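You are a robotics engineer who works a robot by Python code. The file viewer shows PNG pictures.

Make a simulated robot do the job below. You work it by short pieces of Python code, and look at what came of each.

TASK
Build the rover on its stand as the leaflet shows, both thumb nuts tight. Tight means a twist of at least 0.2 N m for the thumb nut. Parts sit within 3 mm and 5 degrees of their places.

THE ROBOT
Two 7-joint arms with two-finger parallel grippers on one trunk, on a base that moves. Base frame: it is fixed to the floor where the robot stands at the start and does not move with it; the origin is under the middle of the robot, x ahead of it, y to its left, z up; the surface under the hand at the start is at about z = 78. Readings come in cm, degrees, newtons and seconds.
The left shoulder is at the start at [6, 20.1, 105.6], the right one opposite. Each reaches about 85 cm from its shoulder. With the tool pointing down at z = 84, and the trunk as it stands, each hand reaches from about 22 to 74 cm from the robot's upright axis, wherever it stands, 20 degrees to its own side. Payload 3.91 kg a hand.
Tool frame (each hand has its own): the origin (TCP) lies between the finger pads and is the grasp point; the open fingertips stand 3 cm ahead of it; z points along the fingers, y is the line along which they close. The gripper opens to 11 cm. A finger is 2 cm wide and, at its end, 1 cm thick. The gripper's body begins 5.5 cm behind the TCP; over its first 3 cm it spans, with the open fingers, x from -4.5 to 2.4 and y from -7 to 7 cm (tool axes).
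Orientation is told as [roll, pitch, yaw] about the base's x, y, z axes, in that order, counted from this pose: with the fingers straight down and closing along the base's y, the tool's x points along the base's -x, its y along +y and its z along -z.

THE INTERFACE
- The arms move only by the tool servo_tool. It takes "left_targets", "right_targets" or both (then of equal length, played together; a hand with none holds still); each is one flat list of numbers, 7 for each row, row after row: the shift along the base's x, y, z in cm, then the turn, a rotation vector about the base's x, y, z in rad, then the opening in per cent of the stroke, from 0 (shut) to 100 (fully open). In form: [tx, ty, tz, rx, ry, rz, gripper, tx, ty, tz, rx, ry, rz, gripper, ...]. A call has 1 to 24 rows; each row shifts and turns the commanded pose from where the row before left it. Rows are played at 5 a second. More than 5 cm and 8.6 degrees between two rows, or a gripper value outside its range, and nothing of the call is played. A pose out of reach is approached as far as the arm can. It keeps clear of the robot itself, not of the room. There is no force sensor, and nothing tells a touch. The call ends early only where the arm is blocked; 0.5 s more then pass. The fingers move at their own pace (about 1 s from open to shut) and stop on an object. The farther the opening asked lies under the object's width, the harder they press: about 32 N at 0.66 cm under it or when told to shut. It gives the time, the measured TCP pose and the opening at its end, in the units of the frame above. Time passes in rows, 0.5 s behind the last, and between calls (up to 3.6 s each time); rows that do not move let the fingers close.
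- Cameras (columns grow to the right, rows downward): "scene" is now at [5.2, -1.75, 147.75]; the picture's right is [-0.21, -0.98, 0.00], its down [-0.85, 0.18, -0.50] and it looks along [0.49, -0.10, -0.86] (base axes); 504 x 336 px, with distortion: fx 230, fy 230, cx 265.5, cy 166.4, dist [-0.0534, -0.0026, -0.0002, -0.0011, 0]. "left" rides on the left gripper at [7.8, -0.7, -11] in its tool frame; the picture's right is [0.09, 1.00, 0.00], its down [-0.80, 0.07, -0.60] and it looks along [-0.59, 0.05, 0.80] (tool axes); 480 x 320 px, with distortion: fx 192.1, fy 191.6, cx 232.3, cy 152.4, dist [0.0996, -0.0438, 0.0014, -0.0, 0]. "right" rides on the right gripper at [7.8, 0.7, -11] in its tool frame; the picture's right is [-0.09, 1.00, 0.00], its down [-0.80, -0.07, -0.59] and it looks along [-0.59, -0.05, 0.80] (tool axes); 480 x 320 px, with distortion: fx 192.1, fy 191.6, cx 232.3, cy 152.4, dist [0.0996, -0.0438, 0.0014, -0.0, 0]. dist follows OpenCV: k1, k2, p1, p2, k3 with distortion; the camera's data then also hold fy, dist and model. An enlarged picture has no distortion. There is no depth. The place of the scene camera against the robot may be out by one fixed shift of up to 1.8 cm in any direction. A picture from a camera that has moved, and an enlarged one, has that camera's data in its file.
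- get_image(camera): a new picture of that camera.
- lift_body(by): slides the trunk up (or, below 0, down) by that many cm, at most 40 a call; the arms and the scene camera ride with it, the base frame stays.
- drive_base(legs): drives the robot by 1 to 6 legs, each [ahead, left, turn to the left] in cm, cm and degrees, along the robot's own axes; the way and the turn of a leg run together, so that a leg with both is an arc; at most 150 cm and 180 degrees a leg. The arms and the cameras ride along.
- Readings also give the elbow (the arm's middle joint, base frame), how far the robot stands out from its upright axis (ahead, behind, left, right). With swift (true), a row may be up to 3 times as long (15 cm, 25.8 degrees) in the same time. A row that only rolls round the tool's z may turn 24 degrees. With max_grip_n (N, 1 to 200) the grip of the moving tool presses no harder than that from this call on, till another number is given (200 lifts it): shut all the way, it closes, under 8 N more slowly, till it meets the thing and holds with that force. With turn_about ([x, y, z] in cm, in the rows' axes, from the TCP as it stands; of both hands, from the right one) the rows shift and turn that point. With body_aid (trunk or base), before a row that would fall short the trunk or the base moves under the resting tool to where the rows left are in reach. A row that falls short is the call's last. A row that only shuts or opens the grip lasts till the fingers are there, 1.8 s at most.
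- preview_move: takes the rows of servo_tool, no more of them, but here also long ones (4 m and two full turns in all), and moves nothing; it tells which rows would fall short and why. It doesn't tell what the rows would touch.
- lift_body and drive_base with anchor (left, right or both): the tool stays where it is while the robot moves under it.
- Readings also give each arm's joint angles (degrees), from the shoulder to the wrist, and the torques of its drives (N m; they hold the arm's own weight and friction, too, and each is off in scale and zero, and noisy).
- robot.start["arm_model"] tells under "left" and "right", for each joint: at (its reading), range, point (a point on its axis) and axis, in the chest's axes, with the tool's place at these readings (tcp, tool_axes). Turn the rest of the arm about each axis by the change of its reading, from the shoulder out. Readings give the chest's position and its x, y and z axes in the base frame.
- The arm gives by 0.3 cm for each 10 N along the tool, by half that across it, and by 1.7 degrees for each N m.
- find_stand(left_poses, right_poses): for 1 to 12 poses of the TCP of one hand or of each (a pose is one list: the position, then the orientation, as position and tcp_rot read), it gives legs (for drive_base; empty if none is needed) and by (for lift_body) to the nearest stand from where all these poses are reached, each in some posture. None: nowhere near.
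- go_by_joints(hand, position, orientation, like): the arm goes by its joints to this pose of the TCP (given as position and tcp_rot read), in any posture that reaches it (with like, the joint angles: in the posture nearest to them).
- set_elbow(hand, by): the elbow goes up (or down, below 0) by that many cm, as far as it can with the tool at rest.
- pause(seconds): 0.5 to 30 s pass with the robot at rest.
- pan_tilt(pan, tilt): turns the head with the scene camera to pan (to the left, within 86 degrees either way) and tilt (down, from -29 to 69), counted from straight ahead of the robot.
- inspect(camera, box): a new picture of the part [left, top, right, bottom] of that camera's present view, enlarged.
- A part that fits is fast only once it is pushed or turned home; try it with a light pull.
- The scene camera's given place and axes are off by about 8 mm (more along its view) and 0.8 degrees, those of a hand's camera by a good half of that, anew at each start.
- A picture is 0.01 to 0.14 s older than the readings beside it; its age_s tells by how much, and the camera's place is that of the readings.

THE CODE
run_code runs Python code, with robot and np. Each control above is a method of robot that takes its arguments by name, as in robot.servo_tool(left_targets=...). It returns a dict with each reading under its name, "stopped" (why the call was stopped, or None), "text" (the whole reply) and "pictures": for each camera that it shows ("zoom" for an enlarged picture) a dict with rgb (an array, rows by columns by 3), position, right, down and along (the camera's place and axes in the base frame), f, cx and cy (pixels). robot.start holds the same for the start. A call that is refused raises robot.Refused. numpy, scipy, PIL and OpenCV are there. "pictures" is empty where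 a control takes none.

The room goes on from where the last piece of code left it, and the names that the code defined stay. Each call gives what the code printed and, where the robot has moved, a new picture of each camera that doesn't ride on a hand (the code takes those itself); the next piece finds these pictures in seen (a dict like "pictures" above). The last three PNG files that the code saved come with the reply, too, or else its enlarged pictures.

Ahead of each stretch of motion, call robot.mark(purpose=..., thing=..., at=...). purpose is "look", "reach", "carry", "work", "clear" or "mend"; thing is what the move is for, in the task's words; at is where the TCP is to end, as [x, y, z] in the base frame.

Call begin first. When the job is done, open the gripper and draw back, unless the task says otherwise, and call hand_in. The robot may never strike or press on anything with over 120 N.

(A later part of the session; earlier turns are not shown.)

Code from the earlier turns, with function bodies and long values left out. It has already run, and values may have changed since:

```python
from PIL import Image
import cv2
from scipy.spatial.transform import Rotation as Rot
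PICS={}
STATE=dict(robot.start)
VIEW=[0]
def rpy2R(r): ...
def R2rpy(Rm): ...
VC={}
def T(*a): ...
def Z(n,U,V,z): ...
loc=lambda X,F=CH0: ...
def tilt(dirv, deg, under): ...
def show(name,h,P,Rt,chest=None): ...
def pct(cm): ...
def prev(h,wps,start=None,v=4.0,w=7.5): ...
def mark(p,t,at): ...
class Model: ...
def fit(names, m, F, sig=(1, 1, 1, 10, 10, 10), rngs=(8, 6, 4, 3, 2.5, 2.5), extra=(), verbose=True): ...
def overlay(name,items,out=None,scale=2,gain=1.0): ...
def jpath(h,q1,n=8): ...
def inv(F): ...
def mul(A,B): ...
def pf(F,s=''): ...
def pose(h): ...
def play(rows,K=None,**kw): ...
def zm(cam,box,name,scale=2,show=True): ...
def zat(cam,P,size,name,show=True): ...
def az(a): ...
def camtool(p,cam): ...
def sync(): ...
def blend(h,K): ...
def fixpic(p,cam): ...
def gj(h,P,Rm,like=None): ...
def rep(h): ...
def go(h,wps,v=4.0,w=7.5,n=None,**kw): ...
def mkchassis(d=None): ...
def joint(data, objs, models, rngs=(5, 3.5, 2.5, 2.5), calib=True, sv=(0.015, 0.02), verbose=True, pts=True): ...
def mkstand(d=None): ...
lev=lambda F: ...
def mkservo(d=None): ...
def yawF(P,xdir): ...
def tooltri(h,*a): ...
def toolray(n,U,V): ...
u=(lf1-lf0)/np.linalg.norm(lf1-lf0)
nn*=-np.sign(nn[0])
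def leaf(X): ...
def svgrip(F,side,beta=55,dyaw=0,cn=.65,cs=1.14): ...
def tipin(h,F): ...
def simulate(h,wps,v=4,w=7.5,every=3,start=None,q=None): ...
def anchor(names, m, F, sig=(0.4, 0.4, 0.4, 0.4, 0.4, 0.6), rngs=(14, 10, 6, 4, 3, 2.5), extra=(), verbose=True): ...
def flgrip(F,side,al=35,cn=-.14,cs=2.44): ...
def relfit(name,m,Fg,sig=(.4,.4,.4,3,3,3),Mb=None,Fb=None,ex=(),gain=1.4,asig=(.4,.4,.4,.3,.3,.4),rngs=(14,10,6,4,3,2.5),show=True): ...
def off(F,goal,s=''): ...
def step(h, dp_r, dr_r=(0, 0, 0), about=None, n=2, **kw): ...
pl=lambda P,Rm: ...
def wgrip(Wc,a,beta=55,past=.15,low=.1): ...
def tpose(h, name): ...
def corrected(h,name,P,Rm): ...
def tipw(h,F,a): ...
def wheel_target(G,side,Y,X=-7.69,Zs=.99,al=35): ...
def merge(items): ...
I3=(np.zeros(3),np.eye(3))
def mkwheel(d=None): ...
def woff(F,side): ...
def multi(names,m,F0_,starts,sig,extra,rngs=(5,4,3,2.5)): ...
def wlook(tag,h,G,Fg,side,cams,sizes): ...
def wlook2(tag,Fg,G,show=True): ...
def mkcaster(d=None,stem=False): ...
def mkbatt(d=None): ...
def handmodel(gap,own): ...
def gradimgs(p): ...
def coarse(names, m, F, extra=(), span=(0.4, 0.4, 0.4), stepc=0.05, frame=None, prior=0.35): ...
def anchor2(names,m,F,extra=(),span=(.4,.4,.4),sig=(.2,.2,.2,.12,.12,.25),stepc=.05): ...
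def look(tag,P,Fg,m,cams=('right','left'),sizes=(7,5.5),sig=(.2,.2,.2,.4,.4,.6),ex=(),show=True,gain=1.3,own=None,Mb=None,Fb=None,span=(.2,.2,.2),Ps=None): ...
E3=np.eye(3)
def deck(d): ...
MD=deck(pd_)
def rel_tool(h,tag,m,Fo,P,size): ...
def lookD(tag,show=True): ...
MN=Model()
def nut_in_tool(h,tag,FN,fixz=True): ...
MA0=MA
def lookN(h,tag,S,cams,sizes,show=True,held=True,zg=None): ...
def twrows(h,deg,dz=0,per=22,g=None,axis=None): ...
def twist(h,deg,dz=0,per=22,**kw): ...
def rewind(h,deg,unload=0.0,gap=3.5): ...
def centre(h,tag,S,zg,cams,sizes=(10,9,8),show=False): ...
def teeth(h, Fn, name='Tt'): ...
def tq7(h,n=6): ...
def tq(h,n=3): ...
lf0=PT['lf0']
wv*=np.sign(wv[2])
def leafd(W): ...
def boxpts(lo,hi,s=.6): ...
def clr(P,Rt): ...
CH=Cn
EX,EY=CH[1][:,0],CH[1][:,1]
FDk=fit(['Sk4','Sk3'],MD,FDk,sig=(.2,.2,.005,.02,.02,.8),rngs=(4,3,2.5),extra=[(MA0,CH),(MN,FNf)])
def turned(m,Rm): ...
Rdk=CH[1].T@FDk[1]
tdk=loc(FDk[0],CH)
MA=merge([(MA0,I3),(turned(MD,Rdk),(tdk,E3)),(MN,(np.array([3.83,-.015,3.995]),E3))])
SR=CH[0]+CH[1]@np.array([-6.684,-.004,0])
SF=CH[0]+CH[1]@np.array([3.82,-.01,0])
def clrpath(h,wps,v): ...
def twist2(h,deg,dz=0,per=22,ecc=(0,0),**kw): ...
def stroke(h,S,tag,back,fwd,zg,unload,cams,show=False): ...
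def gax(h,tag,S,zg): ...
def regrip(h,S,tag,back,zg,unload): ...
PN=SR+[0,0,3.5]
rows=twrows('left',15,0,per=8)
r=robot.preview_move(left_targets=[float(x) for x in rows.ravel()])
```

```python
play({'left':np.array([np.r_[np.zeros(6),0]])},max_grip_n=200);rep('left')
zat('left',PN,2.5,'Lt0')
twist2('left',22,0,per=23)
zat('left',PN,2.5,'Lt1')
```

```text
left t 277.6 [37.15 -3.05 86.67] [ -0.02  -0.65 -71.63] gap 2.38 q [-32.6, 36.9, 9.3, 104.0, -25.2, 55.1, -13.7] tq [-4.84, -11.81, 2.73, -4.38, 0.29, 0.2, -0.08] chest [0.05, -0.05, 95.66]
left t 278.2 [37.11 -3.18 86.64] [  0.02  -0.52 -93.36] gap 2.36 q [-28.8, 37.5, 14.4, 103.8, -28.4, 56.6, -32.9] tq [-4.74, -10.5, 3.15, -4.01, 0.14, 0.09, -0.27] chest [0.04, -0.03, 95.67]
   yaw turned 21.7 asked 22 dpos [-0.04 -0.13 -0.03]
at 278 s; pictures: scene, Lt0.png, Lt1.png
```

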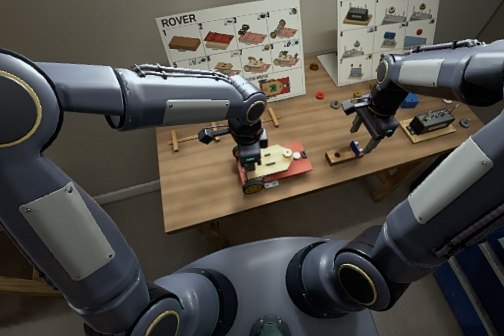

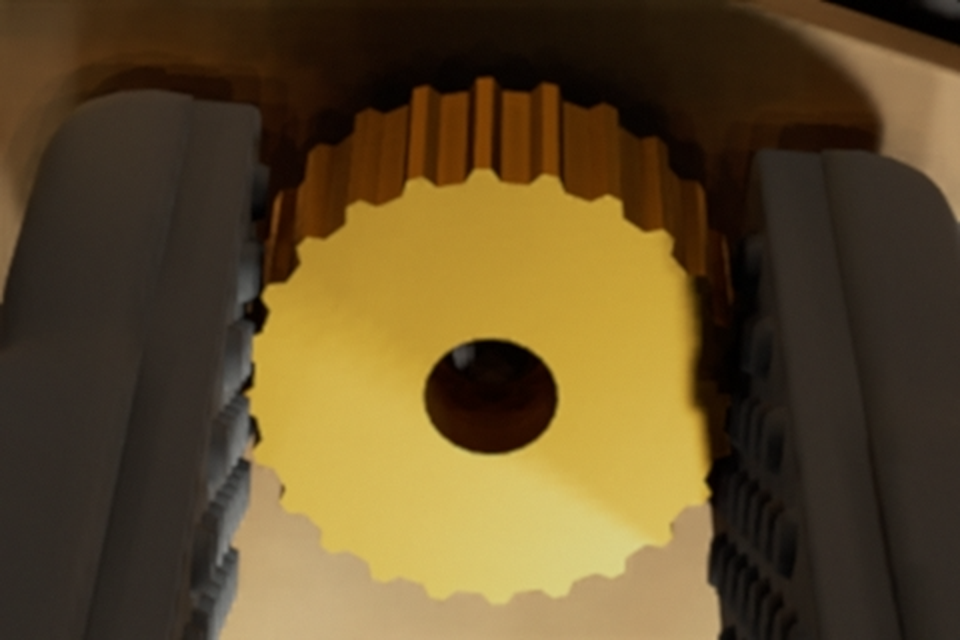

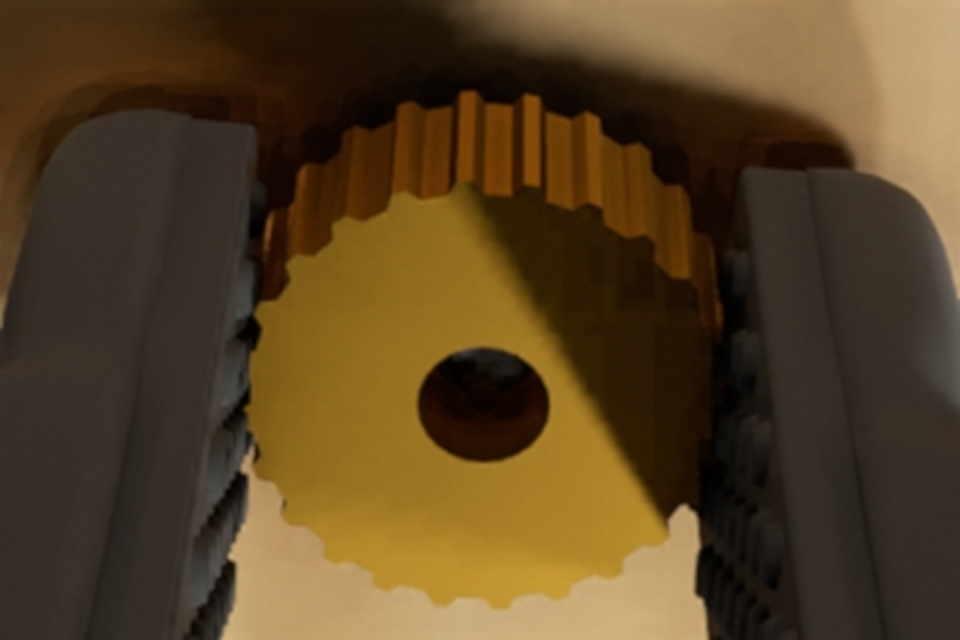

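```python
print('table corner',Z('Sa1',170,165,77.9),Z('Sa1',400,118,77.9))
print('leaflet side',Z('Lb1',220,345,77.9),Z('Lb1',500,497,77.9))
print('table edge',Z('Lb1',700,0,77.9),Z('Lb1',960,222,77.9))
def leafd(W):
    d=np.atleast_2d(W)-lf0;a=d@u;b=d@wv;c=d@nn
    return np.sqrt((a-np.clip(a,0,42))**2+(b-np.clip(b,-.8,31))**2+(c-np.clip(c,-15,0))**2)
for t in(0,8,15):
    Rb=tilt(az(-84.7),t,True);print(t,clr([67.9,21.9,81.0],Rb),clr([67.9,21.9,86],Rb));show('board','left',np.array([67.9,21.9,81.0]),Rb);show('hover','left',np.array([67.9,21.9,84.5]),Rb)
Rb=rpy2R([0,0,-84.7])
p,Rr=pose('left')
wps=[(p+[0,0,3],Rr,4),([42,5,91],rpy2R([0,0,-90]),5),([54,20,89],Rb,5.8),([63,23,86.5],Rb,5.8),([67.8,22.1,84.3],Rb,5.8)]
clrpath('left',wps,3.6);prev('left',wps+[([67.9,21.9,81],Rb)],v=3.6)
zat('scene',np.array([67.8,22,79]),5,'Sb0')
```

```text
table corner [80.05  27.471 77.9  ] [80.936 19.66  77.9  ]
leaflet side [62.479 14.207 77.9  ] [70.558 14.906 77.9  ]
table edge [64.772 25.955 77.9  ] [72.35  26.582 77.9  ]
0 2.1 2.1
board left [67.9 21.9 81. ] [  0.   0. -85.]
     [  3.  69.  12.  33. -31.  81. -77.] elbow [ 37.  26. 107.]
     [ -6.  70. -21.  33.  -1.  78. -86.] elbow [ 37.  21. 108.]
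hover left [67.9 21.9 84.5] [  0.   0. -85.]
     [  1.  67.  11.  30. -31.  85. -78.] elbow [ 37.  25. 108.]
     [ -7.  68. -21.  30.  -1.  83. -86.] elbow [ 37.  21. 109.]
8 3.2 3.2
board left [67.9 21.9 81. ] [  0.  -8. -85.]
     [  6.  68.  14.  34. -26.  79. -81.] elbow [ 37.  28. 106.]
     [ -3.  68. -18.  34.   5.  77. -90.] elbow [ 37.  23. 108.]
hover left [67.9 21.9 84.5] [  0.  -8. -85.]
     [  5.  66.  14.  31. -25.  83. -81.] elbow [ 37.  27. 108.]
     [ -3.  66. -18.  31.   4.  82. -89.] elbow [ 37.  23. 109.]
15 4.0 4.0
board left [67.9 21.9 81. ] [  0. -15. -85.]
     [  9.  68.  17.  34. -21.  78. -84.] elbow [ 37.  29. 106.]
     [  0.  68. -15.  34.   9.  77. -93.] elbow [ 37.  25. 108.]
hover left [67.9 21.9 84.5] [  0. -15. -85.]
     [  8.  66.  17.  32. -21.  82. -83.] elbow [ 36.  29. 107.]
     [ -1.  66. -15.  32.   9.  82. -92.] elbow [ 37.  25. 109.]
[22.9, 23.3, 21.9, 20.5, 18.8, 16.6, 14.5, 12.4, 10.3, 8.2, 5.9, 3.7, 3.7, 3.1, 2.6, 2.3]
every row is in reach
at 278 s; pictures: scene, Sb0.png
```

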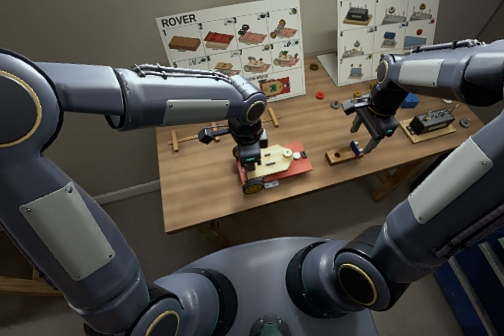

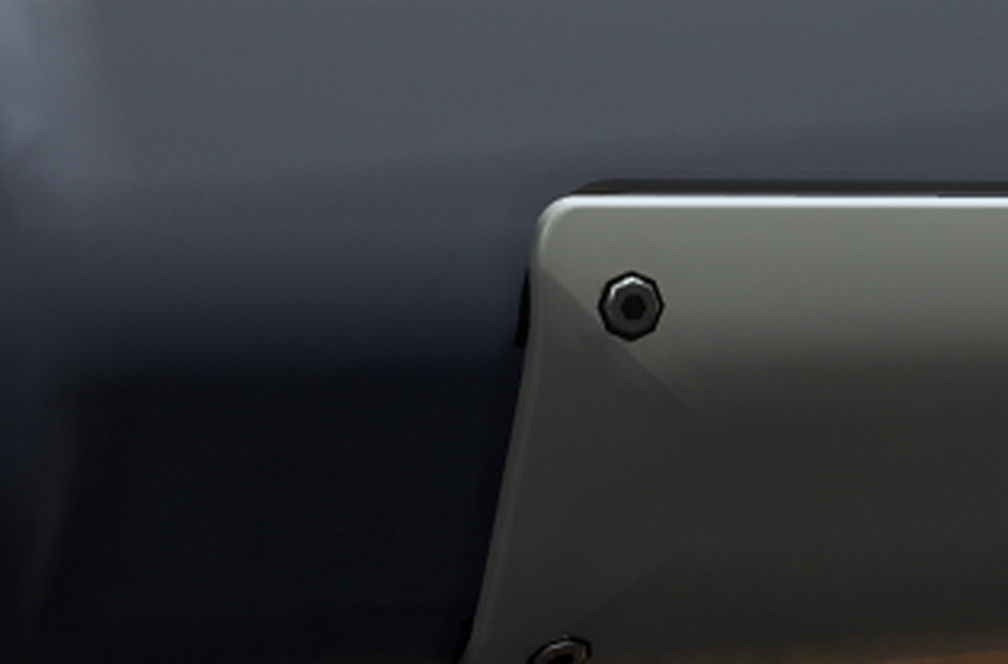

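```python
mark('clear','thumb nut',pose('left')[0]+[0,0,3])
play({'left':np.array([np.r_[0,0,.08,0,0,0,0],np.r_[np.zeros(6),pct(3.6)]])});sync()
p,Rr=pose('left')
go('left',[(p+[0,0,2.8],Rr,3.8)],v=2)
zat('left',SR+[0,-3,3],8,'Lk5');zat('scene',CH[0]+[0,0,1],13,'Sk5',show=False)
mark('reach','controller board',[67.8,22.1,84.3])
wps=[([42,5,91],rpy2R([0,0,-90]),5),([54,20,89],Rb,5.8),([63,23.2,86.5],Rb,5.8),([67.7,22.3,84.4],Rb,5.8)]
if clrpath('left',wps,3.6)>1.8:
    go('left',wps,v=3.6)
    zat('left',np.array([67.8,22,79]),5.5,'Lb2');zat('scene',np.array([67.8,22,79.5]),6,'Sb2')
```

```text
left t 281.1 [37.09 -3.01 89.44] [ -0.15  -0.26 -94.01] gap 3.75 q [-28.7, 35.0, 15.7, 101.4, -26.6, 61.5, -35.0] tq [-3.74, -11.13, 1.92, -4.85, -0.06, -0.11, 0.05] chest [0.02, -0.04, 95.66]
   err [-0.102 -0.087  0.162] [-0.089 -0.145 -0.069]
[23.0, 21.9, 20.5, 18.9, 16.7, 14.6, 12.5, 10.4, 8.3, 6.0, 3.9, 3.8, 3.4, 2.8, 2.5]
left t 284.5 [67.63 22.17 84.35] [  0.08  -0.11 -84.97] gap 5.77 q [1.0, 64.8, 7.1, 34.4, -26.6, 82.4, -79.0] tq [-8.05, -20.61, 1.42, -5.86, -0.06, -0.15, 0.09] chest [0.2, -0.04, 95.71]
   err [0.071 0.13  0.054] [0.102 0.088 0.267]
at 285 s; pictures: scene, Lk5.png, Lb2.png, Sb2.png
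```

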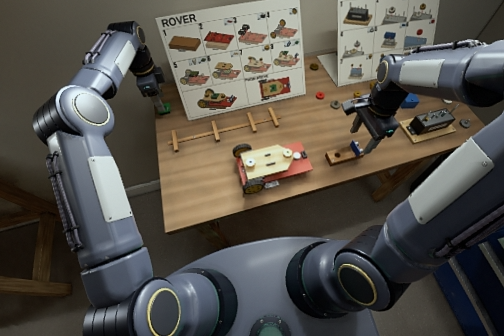

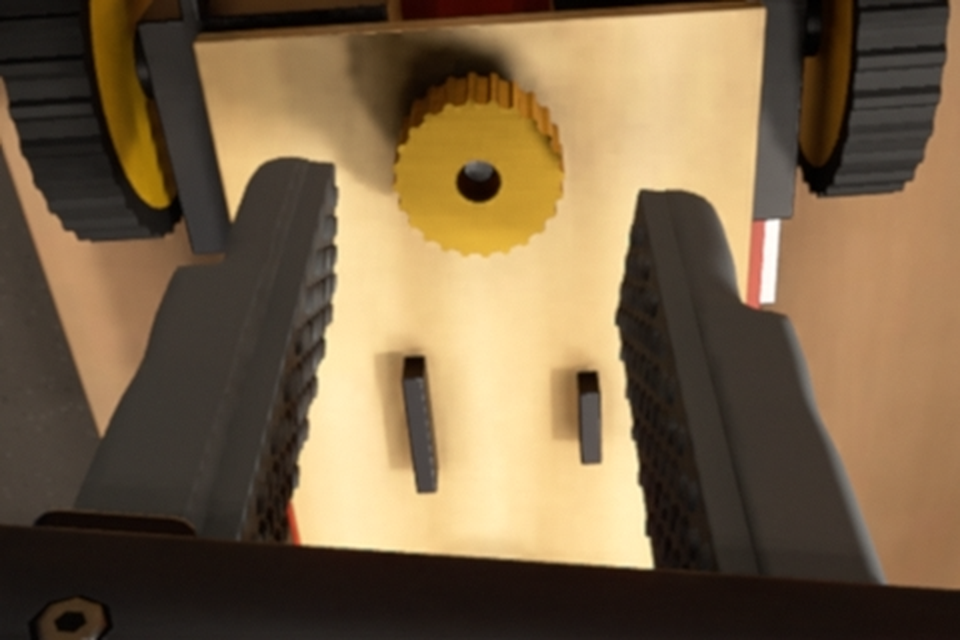

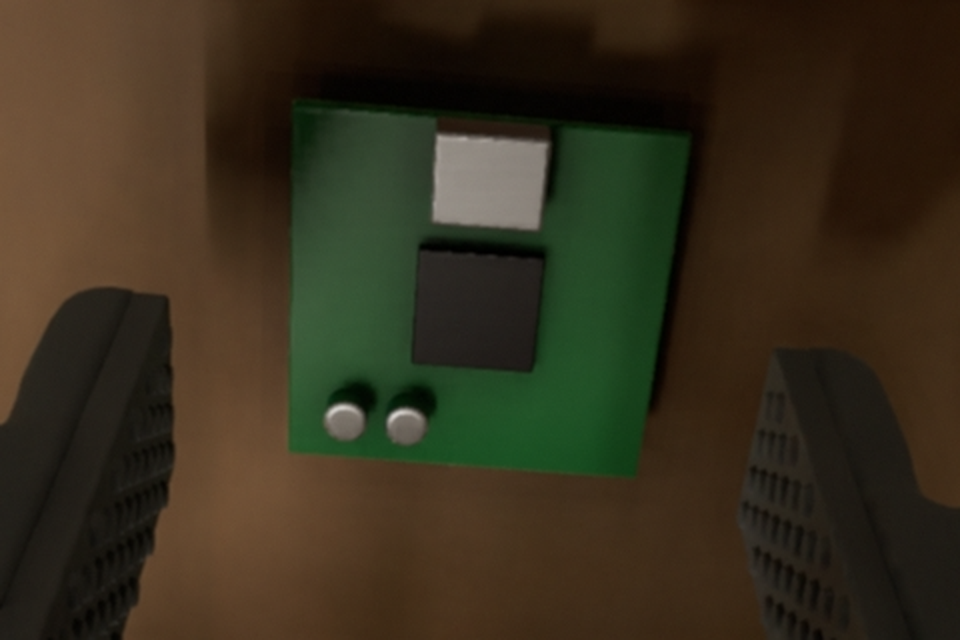

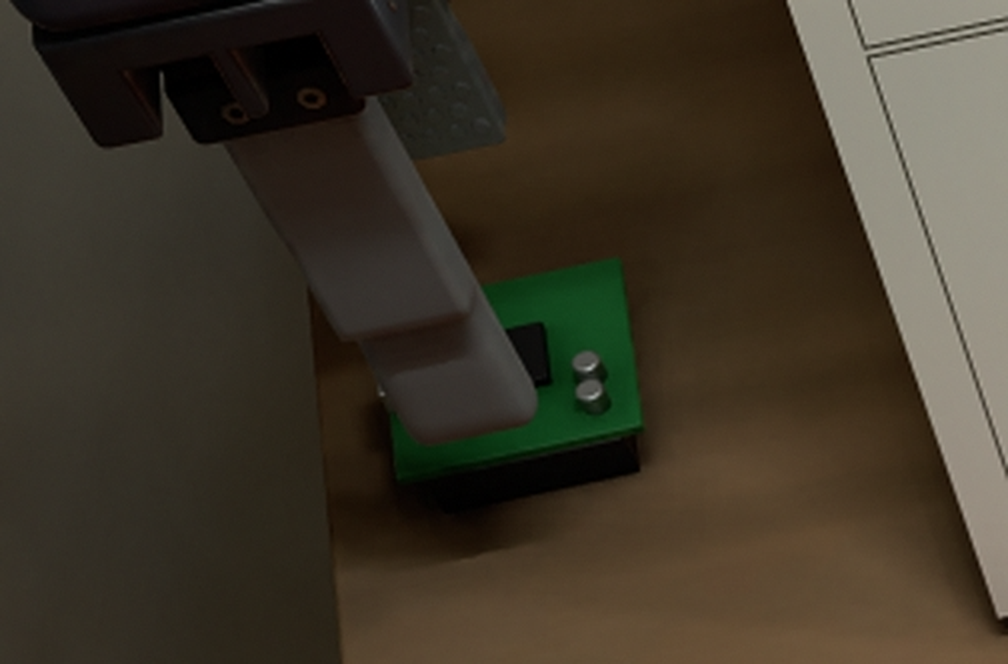

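```python
for a in((('Lb2',290,452),('Sb2',643,425)),(('Lb2',637,476),('Sb2',620,259)),(('Lb2',294,108),('Sb2',394,473)),(('Lb2',344,422),('Sb2',590,390)),(('Lb2',406,426),('Sb2',586,361))): print(T(*a))
def bright(n,gm=.5,k=330,out=None):
    im=PICS[n]['rgb'].astype(float);im=np.clip((im/255)**gm*k,0,255).astype(np.uint8);Image.fromarray(cv2.resize(im,None,fx=2,fy=2,interpolation=cv2.INTER_CUBIC)).save((out or n+'g')+'.png')
zat('scene',np.array([66.8,22,78.7]),3.5,'Sb3',show=False);bright('Sb3',.45,420)
zat('scene',np.array([65.5,-16,85]),7,'Sl10')
zat('scene',FDk[0],8.5,'Sk6')
```

```text
(array([65.834, 19.962, 79.048]), [0.055, 0.055])
(array([69.988, 20.38 , 79.031]), [0.067, 0.067])
(array([65.433, 24.131, 79.169]), [0.064, 0.064])
(array([66.416, 20.719, 79.468]), [0.056, 0.056])
(array([67.126, 20.795, 79.467]), [0.056, 0.056])
at 285 s; pictures: Sb3g.png, Sl10.png, Sk6.png
```

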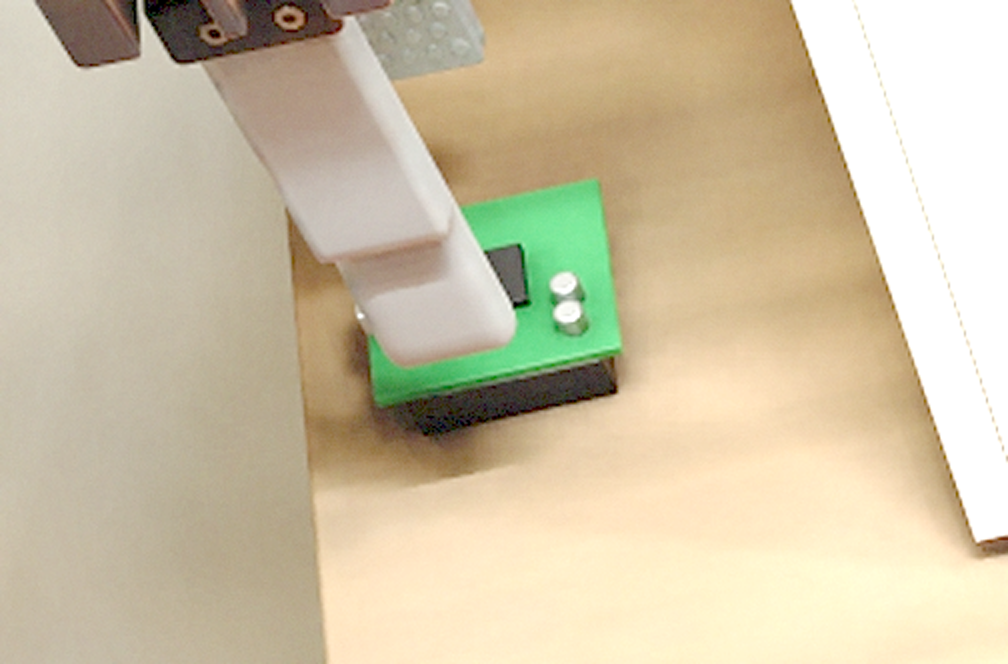

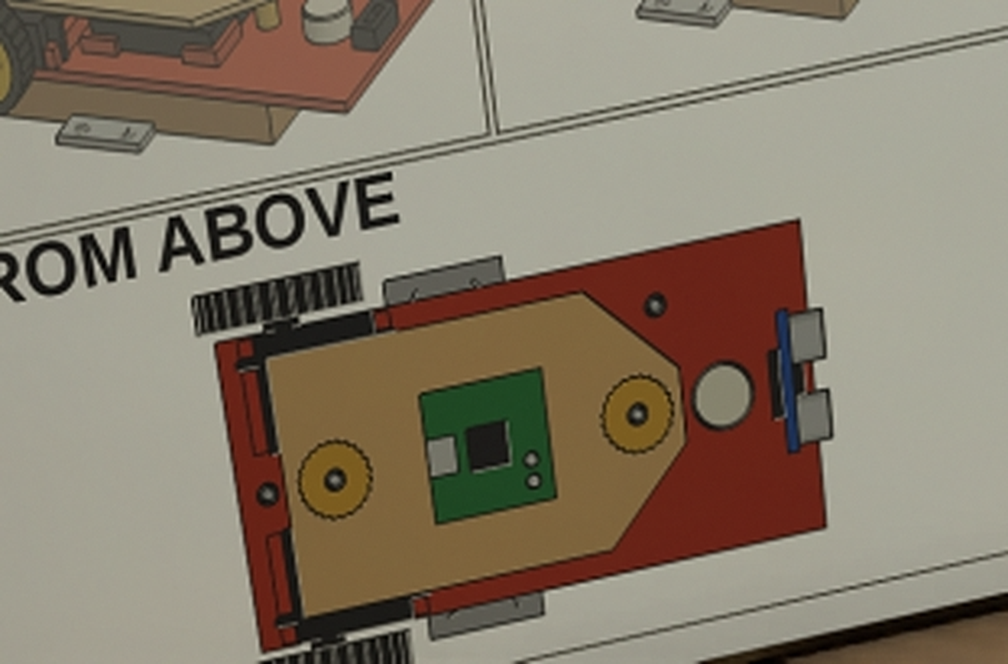

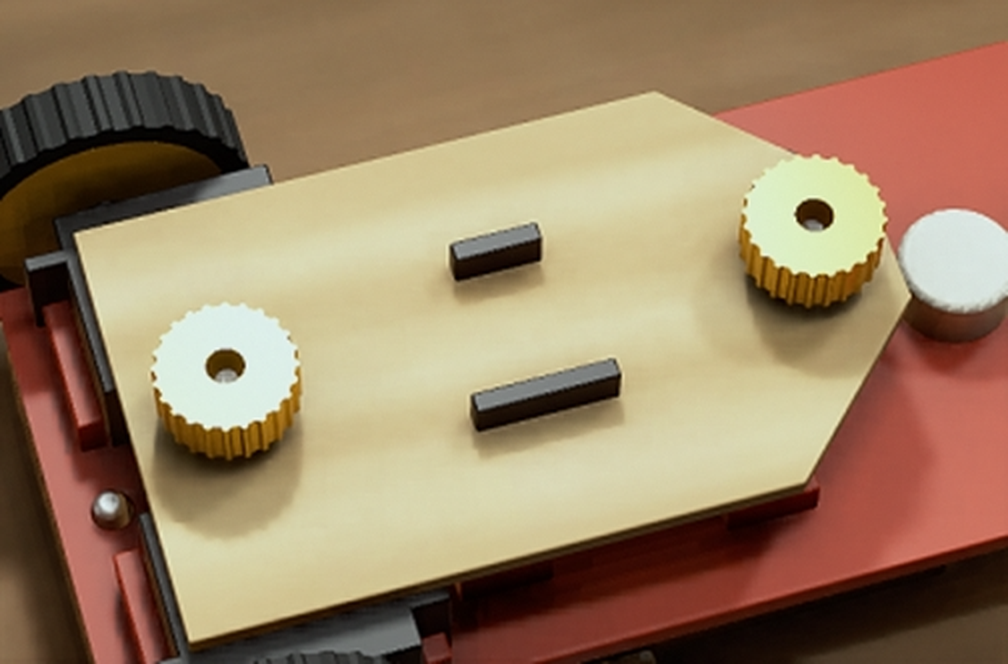

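```python
zb=79.05
cs=np.array([Z('Lb2',U,V,zb) for U,V in((294,108),(690,138),(637,476),(290,452))])
FB=yawF(cs.mean(0),cs[2]+cs[3]-cs[0]-cs[1]);pf(FB);print([loc(c,FB) for c in cs])
for U,V in((435,134),(550,139),(541,229),(433,222)): print('usb',loc(Z('Lb2',U,V,zb+.55),FB))
for U,V in((419,251),(544,257),(533,371),(413,363)): print('chip',loc(Z('Lb2',U,V,zb+.2),FB))
for U,V in((344,422),(406,426)): print('cap',loc(Z('Lb2',U,V,zb+.43),FB))
c0=Z('Sb2',643,425,zb);print('scene corner',loc(c0,FB))
for U,V in((430,437),(618,392)): print('sock',loc(Z('Sb3',U,V,77.9),FB))
def board(d):
    m=Model();a,b,t=d['a'],d['b'],d['t']
    m.box([-a,-b,-t],[a,b,0])
    m.box([d['u0'],-d['uw'],0],[d['u1'],d['uw'],d['uh']],edges='top')
    m.box([d['c0'],-d['cw'],0],[d['c1'],d['cw'],.2],edges='top')
    for y in(d['y1'],d['y2']): m.cyl([d['cx'],y,0],.235,0,.43,sil=False,ends=(1,))
    m.box([d['sx']-d['sl'],-d['sy'],-d['H']],[d['sx']+d['sl'],-3+d['sy'],-t])
    m.box([d['sx']-d['sl']+.5,3-d['sy'],-d['H']],[d['sx']+d['sl']-.5,d['sy'],-t])
    return m
pb_=dict(a=2.1,b=2.1,t=.2,u0=-2.05,u1=-1.05,uw=.6,uh=.55,c0=-.65,c1=.75,cw=.7,cx=1.3,y1=-1.45,y2=-.75,sx=0,sl=1.65,sy=1.95,H=1.15)
MBD=board(pb_)
for n in('Lb2','Sb3'): overlay(n,[(MBD,FB)],gain=2.5)
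```

```text
[67.744 22.187 79.05 ] [  0.     0.   -84.28]
[array([-2.065, -2.087,  0.   ]), array([-2.083,  2.087,  0.   ]), array([2.073, 2.093, 0.   ]), array([ 2.075, -2.093,  0.   ])]
usb [-2.102 -0.6    0.55 ]
usb [-2.145  0.575  0.55 ]
usb [-1.177  0.581  0.55 ]
usb [-1.163 -0.563  0.55 ]
chip [-0.677 -0.695  0.2  ]
chip [-0.718  0.67   0.2  ]
chip [0.668 0.686 0.2  ]
chip [ 0.677 -0.688  0.2  ]
cap [ 1.375 -1.437  0.43 ]
cap [ 1.37  -0.723  0.43 ]
scene corner [ 1.988 -2.177  0.   ]
sock [-1.738 -2.142 -1.15 ]
sock [ 1.521 -2.056 -1.15 ]
at 285 s; pictures: Lb2.png, Sb3.png
```

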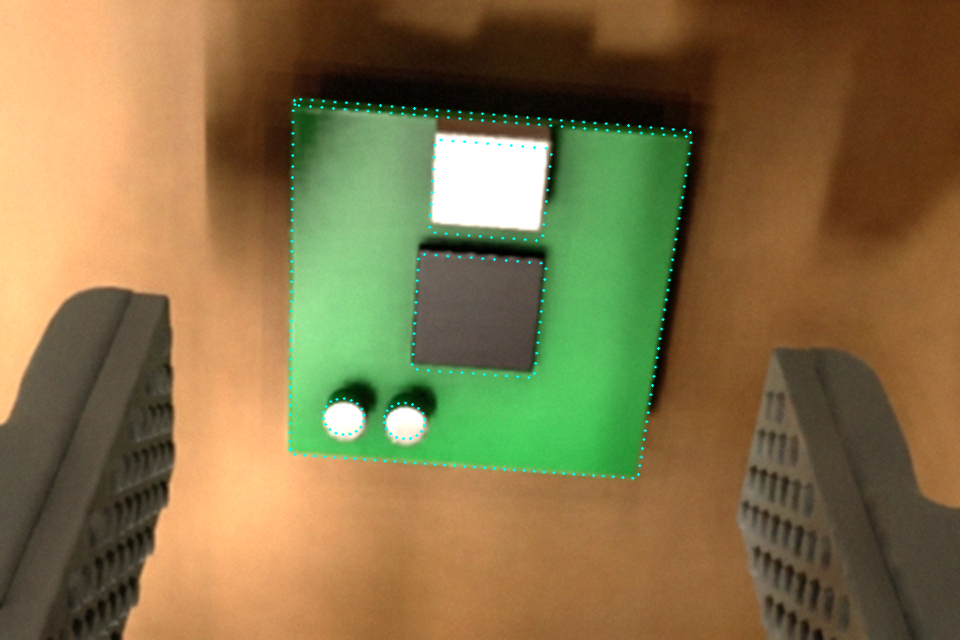

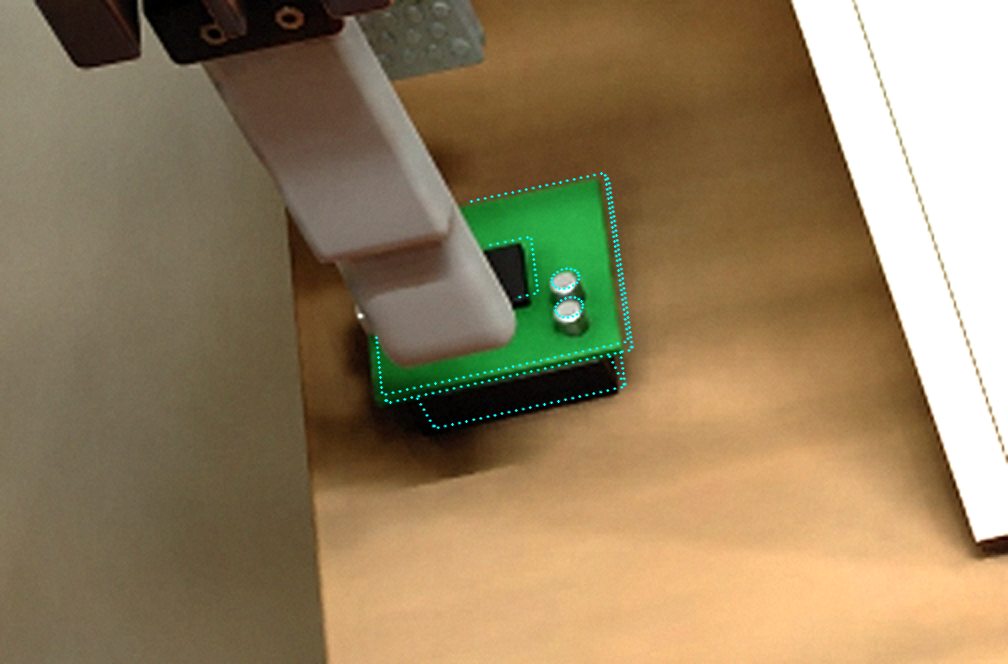

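```python
pb_.update(a=2.075,b=2.09,u0=-2.12,u1=-1.17,uw=.58,c0=-.69,c1=.675,cw=.685,cx=1.37,y1=-1.437,y2=-.723,sl=1.63,sy=2.0)
objs={'b':['board',FB,(.2,.2,.06,.2,.2,.5)]}
mods={'board':[board,pb_,dict(a=.03,b=.03,t=.03,u0=.05,u1=.05,uw=.03,uh=.05,c0=.05,c1=.05,cw=.03,cx=.05,y1=.05,y2=.05,sl=.05,sy=.05)]}
joint([('Lb2','b'),('Sb2','b'),('Sb3','b'),('Lb1','b')],objs,mods,calib=False,sv=(.1,.08),rngs=(6,4,3,2.5))
FB=objs['b'][1];MBD=board(pb_)
Tp=tpose('left','Lb2');d0=Tp[0]-pose('left')[0];print(d0)
Rg=FB[1]@np.diag([-1,1,-1.]);Pg=FB[0]+[0,0,1.95];print(R2rpy(Rg))
mark('reach','controller board',Pg)
go('left',[(Pg-d0+[0,0,1.8],Rg,5.4),(Pg-d0+[0,0,.15],Rg,5.3)],v=1.2)
def rel_tool2(h,tag,m,Fo,size):
    n=h[0].upper()+tag;zat(h,Fo[0],size,n,show=False);anchor2([n],m,Fo,sig=(.2,.2,.1,.05,.05,.25));overlay(n,[(m,Fo)],gain=2)
    G=mul(inv(Fo),tpose(h,n));print('tool in part frame',G[0].round(3),np.degrees(Rot.from_matrix(G[1]@np.diag([-1,1,-1.])).as_rotvec()).round(2),VC[h,VIEW[0]]);return G
G=rel_tool2('left','b4',MBD,FB,5.5)
```

```text
left 167 b 394 med px 0.25 [-0.008 -0.041 -0.128  0.005 -0.006  0.003]
   scene 167 b 294 med px 0.29 [ 0.005 -0.015  0.017  0.029  0.02  -0.001]
   scene 167 b 293 med px 0.27 [ 0.005 -0.015  0.017  0.029  0.02  -0.001]
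   left 133 b 258 med px 0.35 [-0.062  0.039  0.114 -0.007 -0.02  -0.008]
b [67.711 22.265 79.049] [ -0.05   0.15 -84.46]
board {'a': 2.101, 'b': 2.11, 't': 0.018, 'u0': -2.112, 'u1': -1.145, 'uw': 0.585, 'uh': 0.532, 'c0': -0.69, 'c1': 0.711, 'cw': 0.711, 'cx': 1.392, 'y1': -1.436, 'y2': -0.729, 'sl': 1.678, 'sy': 2.001}
[-0.029  0.106  0.078]
[ -0.05    0.154 -84.463]
left t 286.0 [67.66 22.16 81.32] [ -0.02   0.02 -84.19] gap 5.36 q [1.9, 66.8, 6.6, 35.9, -26.7, 78.9, -78.0] tq [-7.24, -20.11, 1.46, -5.97, 0.05, 0.03, 0.04] chest [0.2, -0.05, 95.71]
   err [ 0.077 -0.004 -0.246] [ 0.13   0.047 -0.273]
tool in part frame [-0.017  0.01   2.249] [ 0.03 -0.15  0.21] [ 0.089 -0.097 -0.045 -0.02  -0.04   0.051]
at 286 s; pictures: scene, Lb4.png
```

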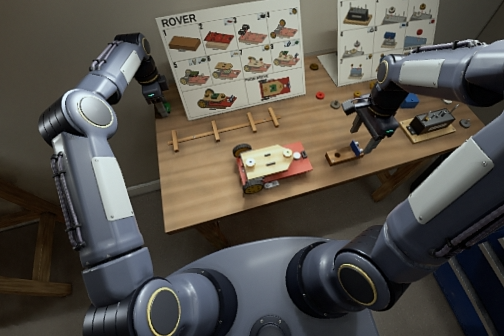

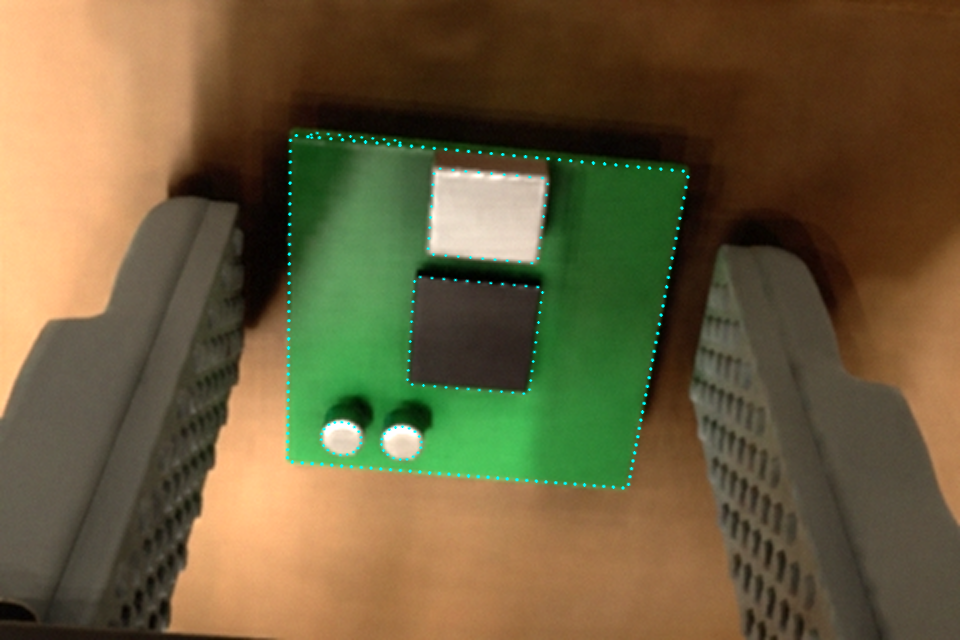

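```python
pb_.update(t=.17,a=2.1,b=2.1);MBD=board(pb_)
play({'left':np.array([np.r_[0,0,-.28,0,0,0,pct(4.8)],np.r_[np.zeros(6),0]])});rep('left')
G=rel_tool2('left','b5',MBD,FB,5.5);G_bd=inv(G)
```

```text
left t 287.3 [67.66 22.12 81.04] [ -0.21   0.07 -84.22] gap 4.15 q [1.9, 67.2, 6.6, 35.3, -26.7, 79.2, -78.0] tq [-7.61, -20.53, 1.31, -5.67, -0.02, -0.05, 0.05] chest [0.2, -0.04, 95.71]
tool in part frame [-0.037  0.007  1.975] [-0.16 -0.1   0.2 ] [ 0.095 -0.145 -0.088 -0.017 -0.026  0.042]
at 287 s; pictures: scene, Lb5.png
```

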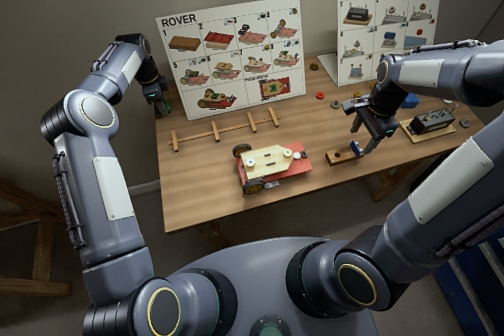

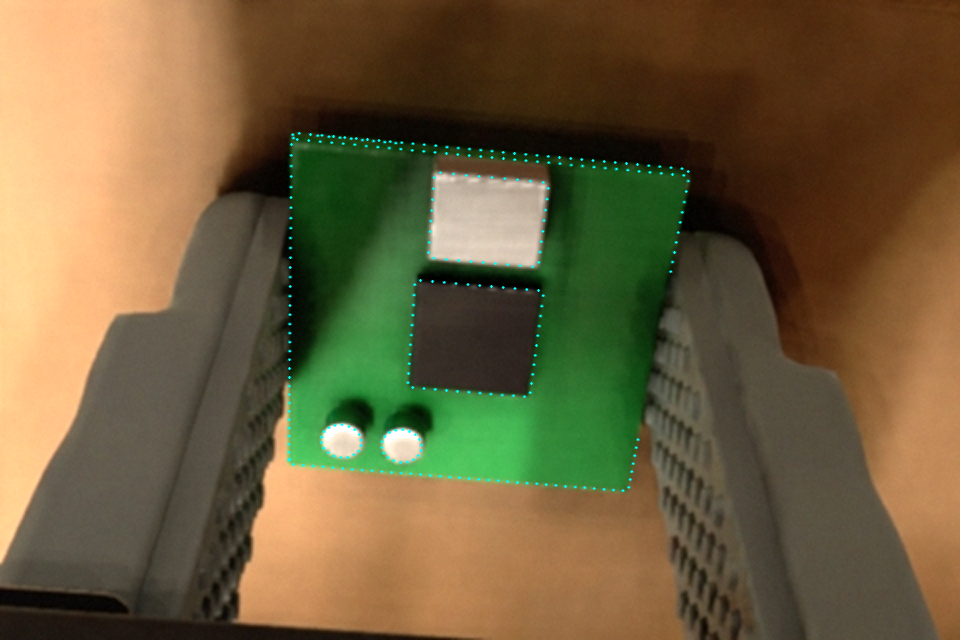

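```python
def refit_rover(tag):
    global CH,EX,EY,FDk,MA,SR,SF
    zat('scene',CH[0]+[0,0,1],13,'Sr'+tag,show=False);zat('scene',FDk[0],8.5,'Sq'+tag,show=False);VC.pop(('scene',VIEW[0]),None)
    NR=(CH[0]+CH[1]@np.array([-6.684,0,4.0]),np.eye(3));NF=(CH[0]+CH[1]@np.array([3.82,0,4.0]),np.eye(3));FDk=mul(CH,(tdk,Rdk))
    ex=[(MD,FDk),(MN,NR),(MN,NF)]
    Cn=fit(['Sr'+tag],MA0,coarse(['Sr'+tag],MA0,CH,ex,(.25,.25,0),.05),sig=(.2,.2,.02,.02,.02,.5),rngs=(4,3,2.5),extra=ex);pf(CH);pf(Cn);CH=Cn;EX,EY=CH[1][:,0],CH[1][:,1]
    FDk=fit(['Sq'+tag,'Sr'+tag],MD,mul(CH,(tdk,Rdk)),sig=(.2,.2,.005,.02,.02,.8),rngs=(4,3,2.5),extra=[(MA0,CH),(MN,NR),(MN,NF)]);print('deck',loc(FDk[0],CH),np.degrees(Rot.from_matrix(CH[1].T@FDk[1]).as_rotvec()))
refit_rover('7')
Rdk=CH[1].T@FDk[1];tdk=loc(FDk[0],CH)
MA=merge([(MA0,I3),(turned(MD,Rdk),(tdk,E3)),(MN,(np.array([3.83,-.015,3.995]),E3)),(MN,(np.array([-6.684,0,3.995]),E3))])
goalB=(FDk[0]+FDk[1]@np.array([.061,0,1.15]),FDk[1].copy())
Tg=mul(goalB,G);print(Tg[0],R2rpy(Tg[1]))
p,Rr=pose('left')
wps=[(p+[-.3,.3,2.8],Rr),([63,23,86.5],Rr),([54,18,89],Tg[1]),(Tg[0]+[4,5,4.2],Tg[1]),(Tg[0]+[0,.4,3.0],Tg[1]),(Tg[0]+[0,.3,1.5],Tg[1])]
if clrpath('left',wps,3.0)>1.8:
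    mark('carry','controller board',Tg[0]);go('left',wps,v=3.0)
    PmB=goalB[0].copy()
    F=look('c1',PmB,mul(pose('left'),G_bd),MBD,cams=('left','scene'),sizes=(9,8),own='left');dp,dr=off(F,goalB)
```

```text
fit ['Sr7'] n 1461 med px 0.31 moved [-0.004 -0.019  0.021  0.002  0.007  0.131] sd [0.004 0.008 0.014 0.02  0.019 0.031]
 [37.688 -9.677 80.717] [  0.01   0.01 -84.84]
 [37.678 -9.774 80.737] [  0.01   0.02 -84.71]
fit ['Sq7', 'Sr7'] n 1314 med px 0.27 moved [-0.029  0.     0.002  0.015 -0.002  0.039] sd [0.003 0.004 0.005 0.019 0.02  0.043]
deck [-1.567  0.031  2.51 ] [ 0.034 -0.005 -0.402]
[37.57  -8.236 86.374] [ -0.114  -0.085 -84.916]
[2.5, 2.8, 3.4, 3.4, 2.9, 4.7, 7.2, 8.8, 10.4, 12.0, 13.6, 15.2, 16.8, 18.4, 20.0, 21.5, 23.1, 23.5, 23.1]
left t 291.7 [37.52 -7.89 87.74] [  0.15  -0.11 -84.99] gap 4.15 q [-35.4, 42.4, 12.2, 95.2, -25.7, 60.4, -23.4] tq [-3.99, -13.07, 2.13, -5.55, 0.01, -0.04, 0.03] chest [0.28, -0.09, 95.62]
   err [ 0.052 -0.047  0.137] [0.004 0.262 0.071]
   left view corr [ 0.199  0.019  0.162  0.195 -0.123 -0.004]
   scene view corr [ 0.028 -0.015  0.002 -0.01  -0.028 -0.042]
fit ['Lc1', 'Sc1'] n 419 med px 0.43 moved [-0.024 -0.001  0.037 -0.137  0.328 -0.198] sd [0.006 0.005 0.013 0.277 0.211 0.143]
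 off [-0.32   0.16   1.255] rot [ 0.01  0.49 -0.34]
at 292 s; pictures: scene, Lc1.png, Sc1.png
```

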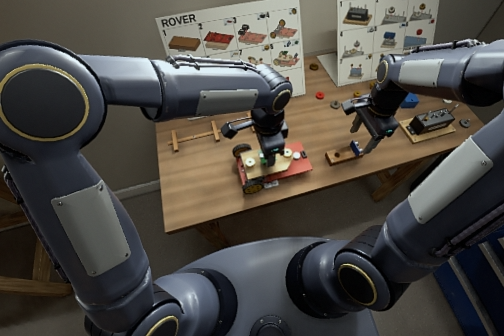

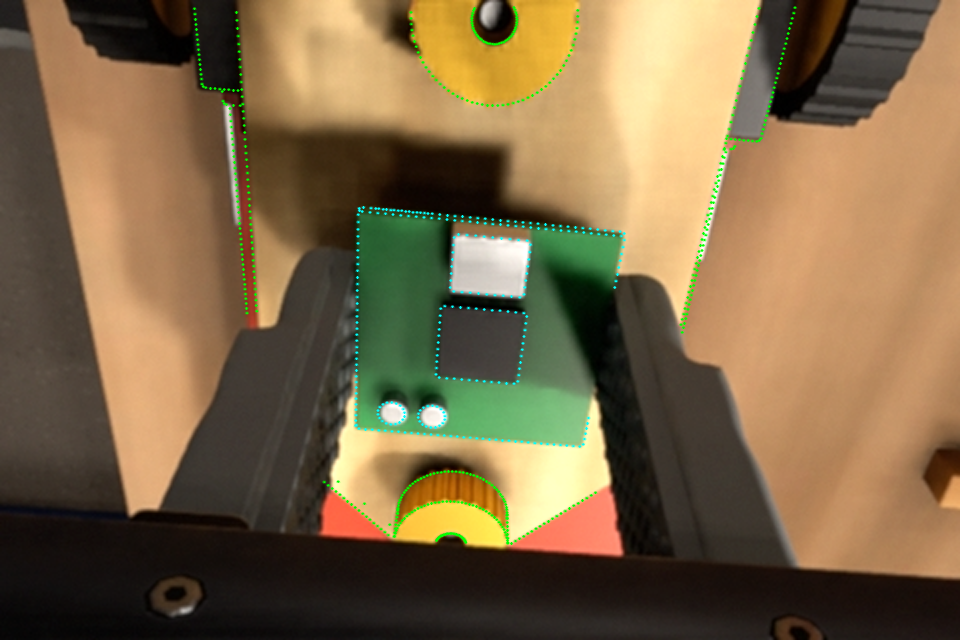

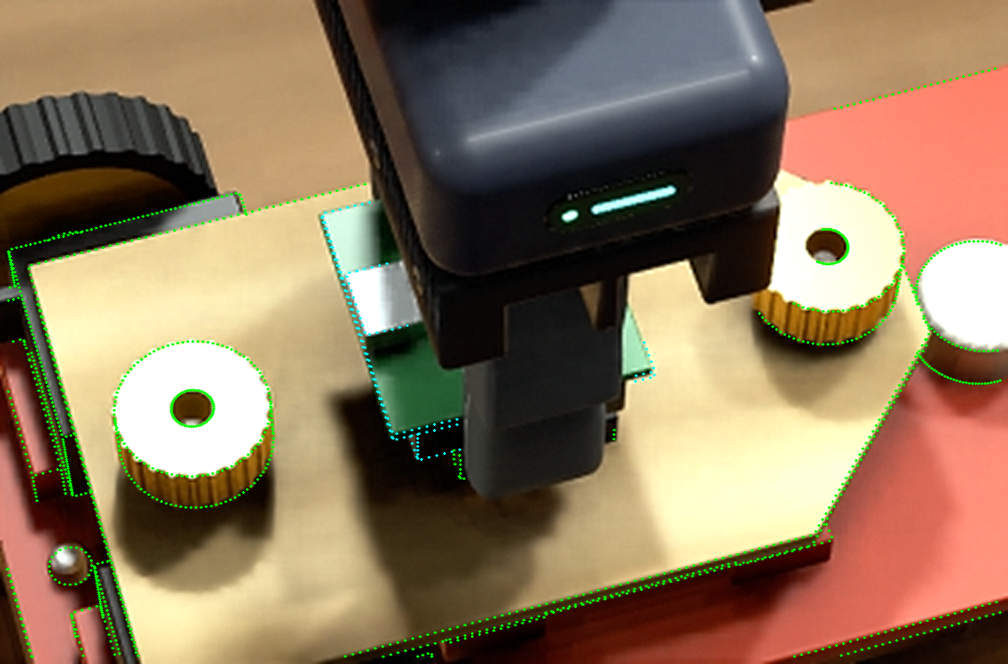

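```python
step('left',[0.30,-0.13,-0.35],(0,-.3,.3),about=F[0],n=3)
def lookB(tag,show=True):
    F=look(tag,PmB,mul(pose('left'),G_bd),MBD,cams=('left','scene'),sizes=(12,9),own='left',Ps=[PmB-3*EX,PmB],show=show);dp,dr=off(F,goalB)
    Tl=tpose('left','L'+tag);Fh=mul(Tl,G_bd);off(Fh,goalB,'by hand');return F,dp,dr
F,dp,dr=lookB('c2')
```

```text
left t 293.1 [37.52 -8.13 87.51] [  0.09  -0.03 -84.64] gap 4.15 q [-35.8, 43.0, 12.0, 95.1, -25.7, 60.0, -22.6] tq [-3.9, -13.86, 2.22, -5.17, 0.05, 0.03, 0.02] chest [0.28, -0.09, 95.62]
   asked [ 0.29 -0.13 -0.35] moved [ 0.237 -0.018 -0.231] [-0.058  0.079  0.343]
   left view corr [ 0.078 -0.027  0.279  0.198  0.054 -0.025]
   scene view corr [ 0.04  -0.002 -0.021 -0.007 -0.027 -0.031]
fit ['Lc2', 'Sc2'] n 429 med px 0.47 moved [ 0.006  0.002 -0.012 -0.15   0.153 -0.054] sd [0.007 0.007 0.016 0.308 0.262 0.18 ]
 off [-0.059  0.071  0.893] rot [0.06 0.41 0.27]
by hand off [-0.025  0.069  0.865] rot [0.21 0.25 0.32]
at 293 s; pictures: scene, Lc2.png, Sc2.png
```

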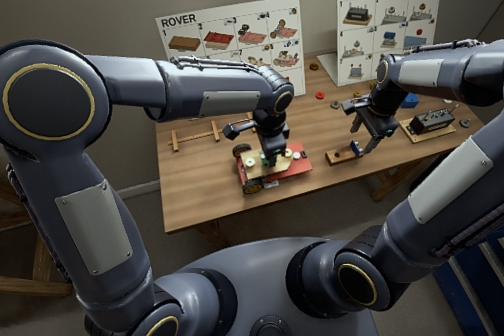

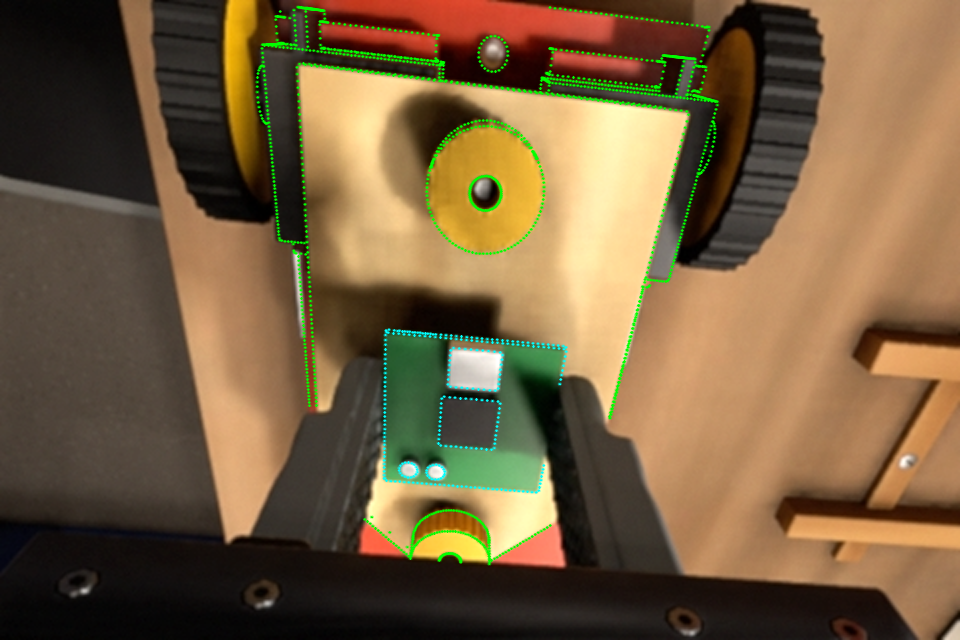

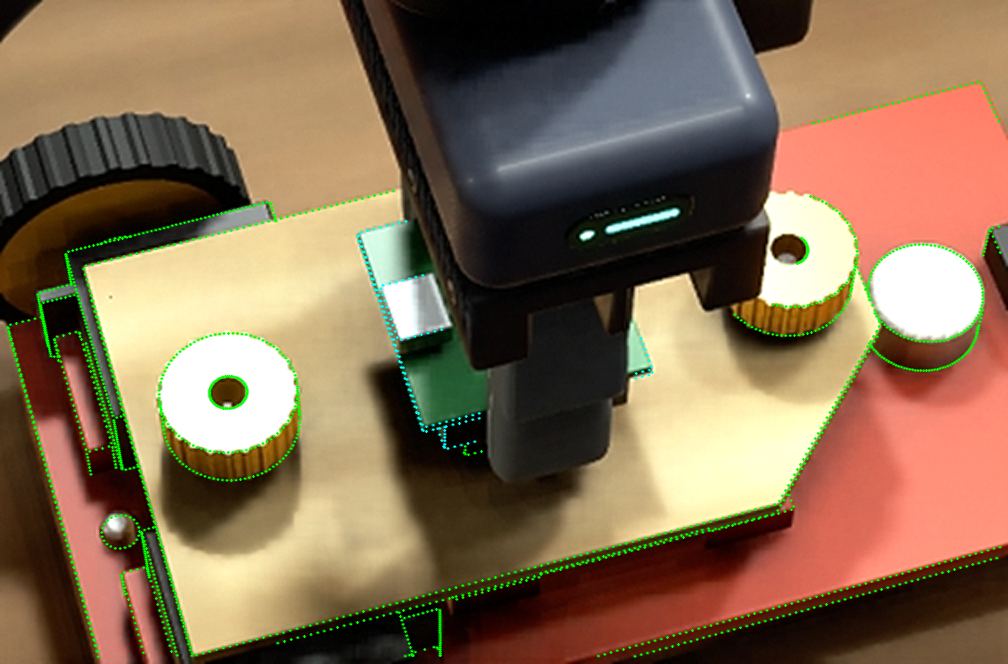

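```python
step('left',[0.03,-0.05,-0.42],(0,-.1,-.1),about=F[0],n=3)
F,dp,dr=lookB('c3',False)
```

```text
left t 294.0 [37.44 -8.16 87.18] [  0.15   0.01 -84.62] gap 4.15 q [-35.8, 43.3, 11.9, 95.5, -25.9, 59.4, -22.4] tq [-4.21, -13.13, 2.14, -4.93, -0.07, -0.14, 0.1] chest [0.28, -0.09, 95.62]
   asked [ 0.026 -0.05  -0.42 ] moved [ 0.023 -0.088 -0.325] [0.063 0.041 0.021]
   left view corr [ 0.123 -0.076  0.209  0.107 -0.013 -0.05 ]
   scene view corr [ 0.039  0.006 -0.022 -0.009 -0.025 -0.032]
fit ['Lc3', 'Sc3'] n 426 med px 0.44 moved [ 0.008 -0.006 -0.011 -0.176  0.106 -0.006] sd [0.007 0.007 0.016 0.31  0.265 0.18 ]
 off [-0.098 -0.002  0.608] rot [0.04 0.3  0.32]
by hand off [-0.066  0.004  0.579] rot [0.22 0.2  0.33]
at 294 s; pictures: scene, 1330_zoom.png, 1332_zoom.png
```

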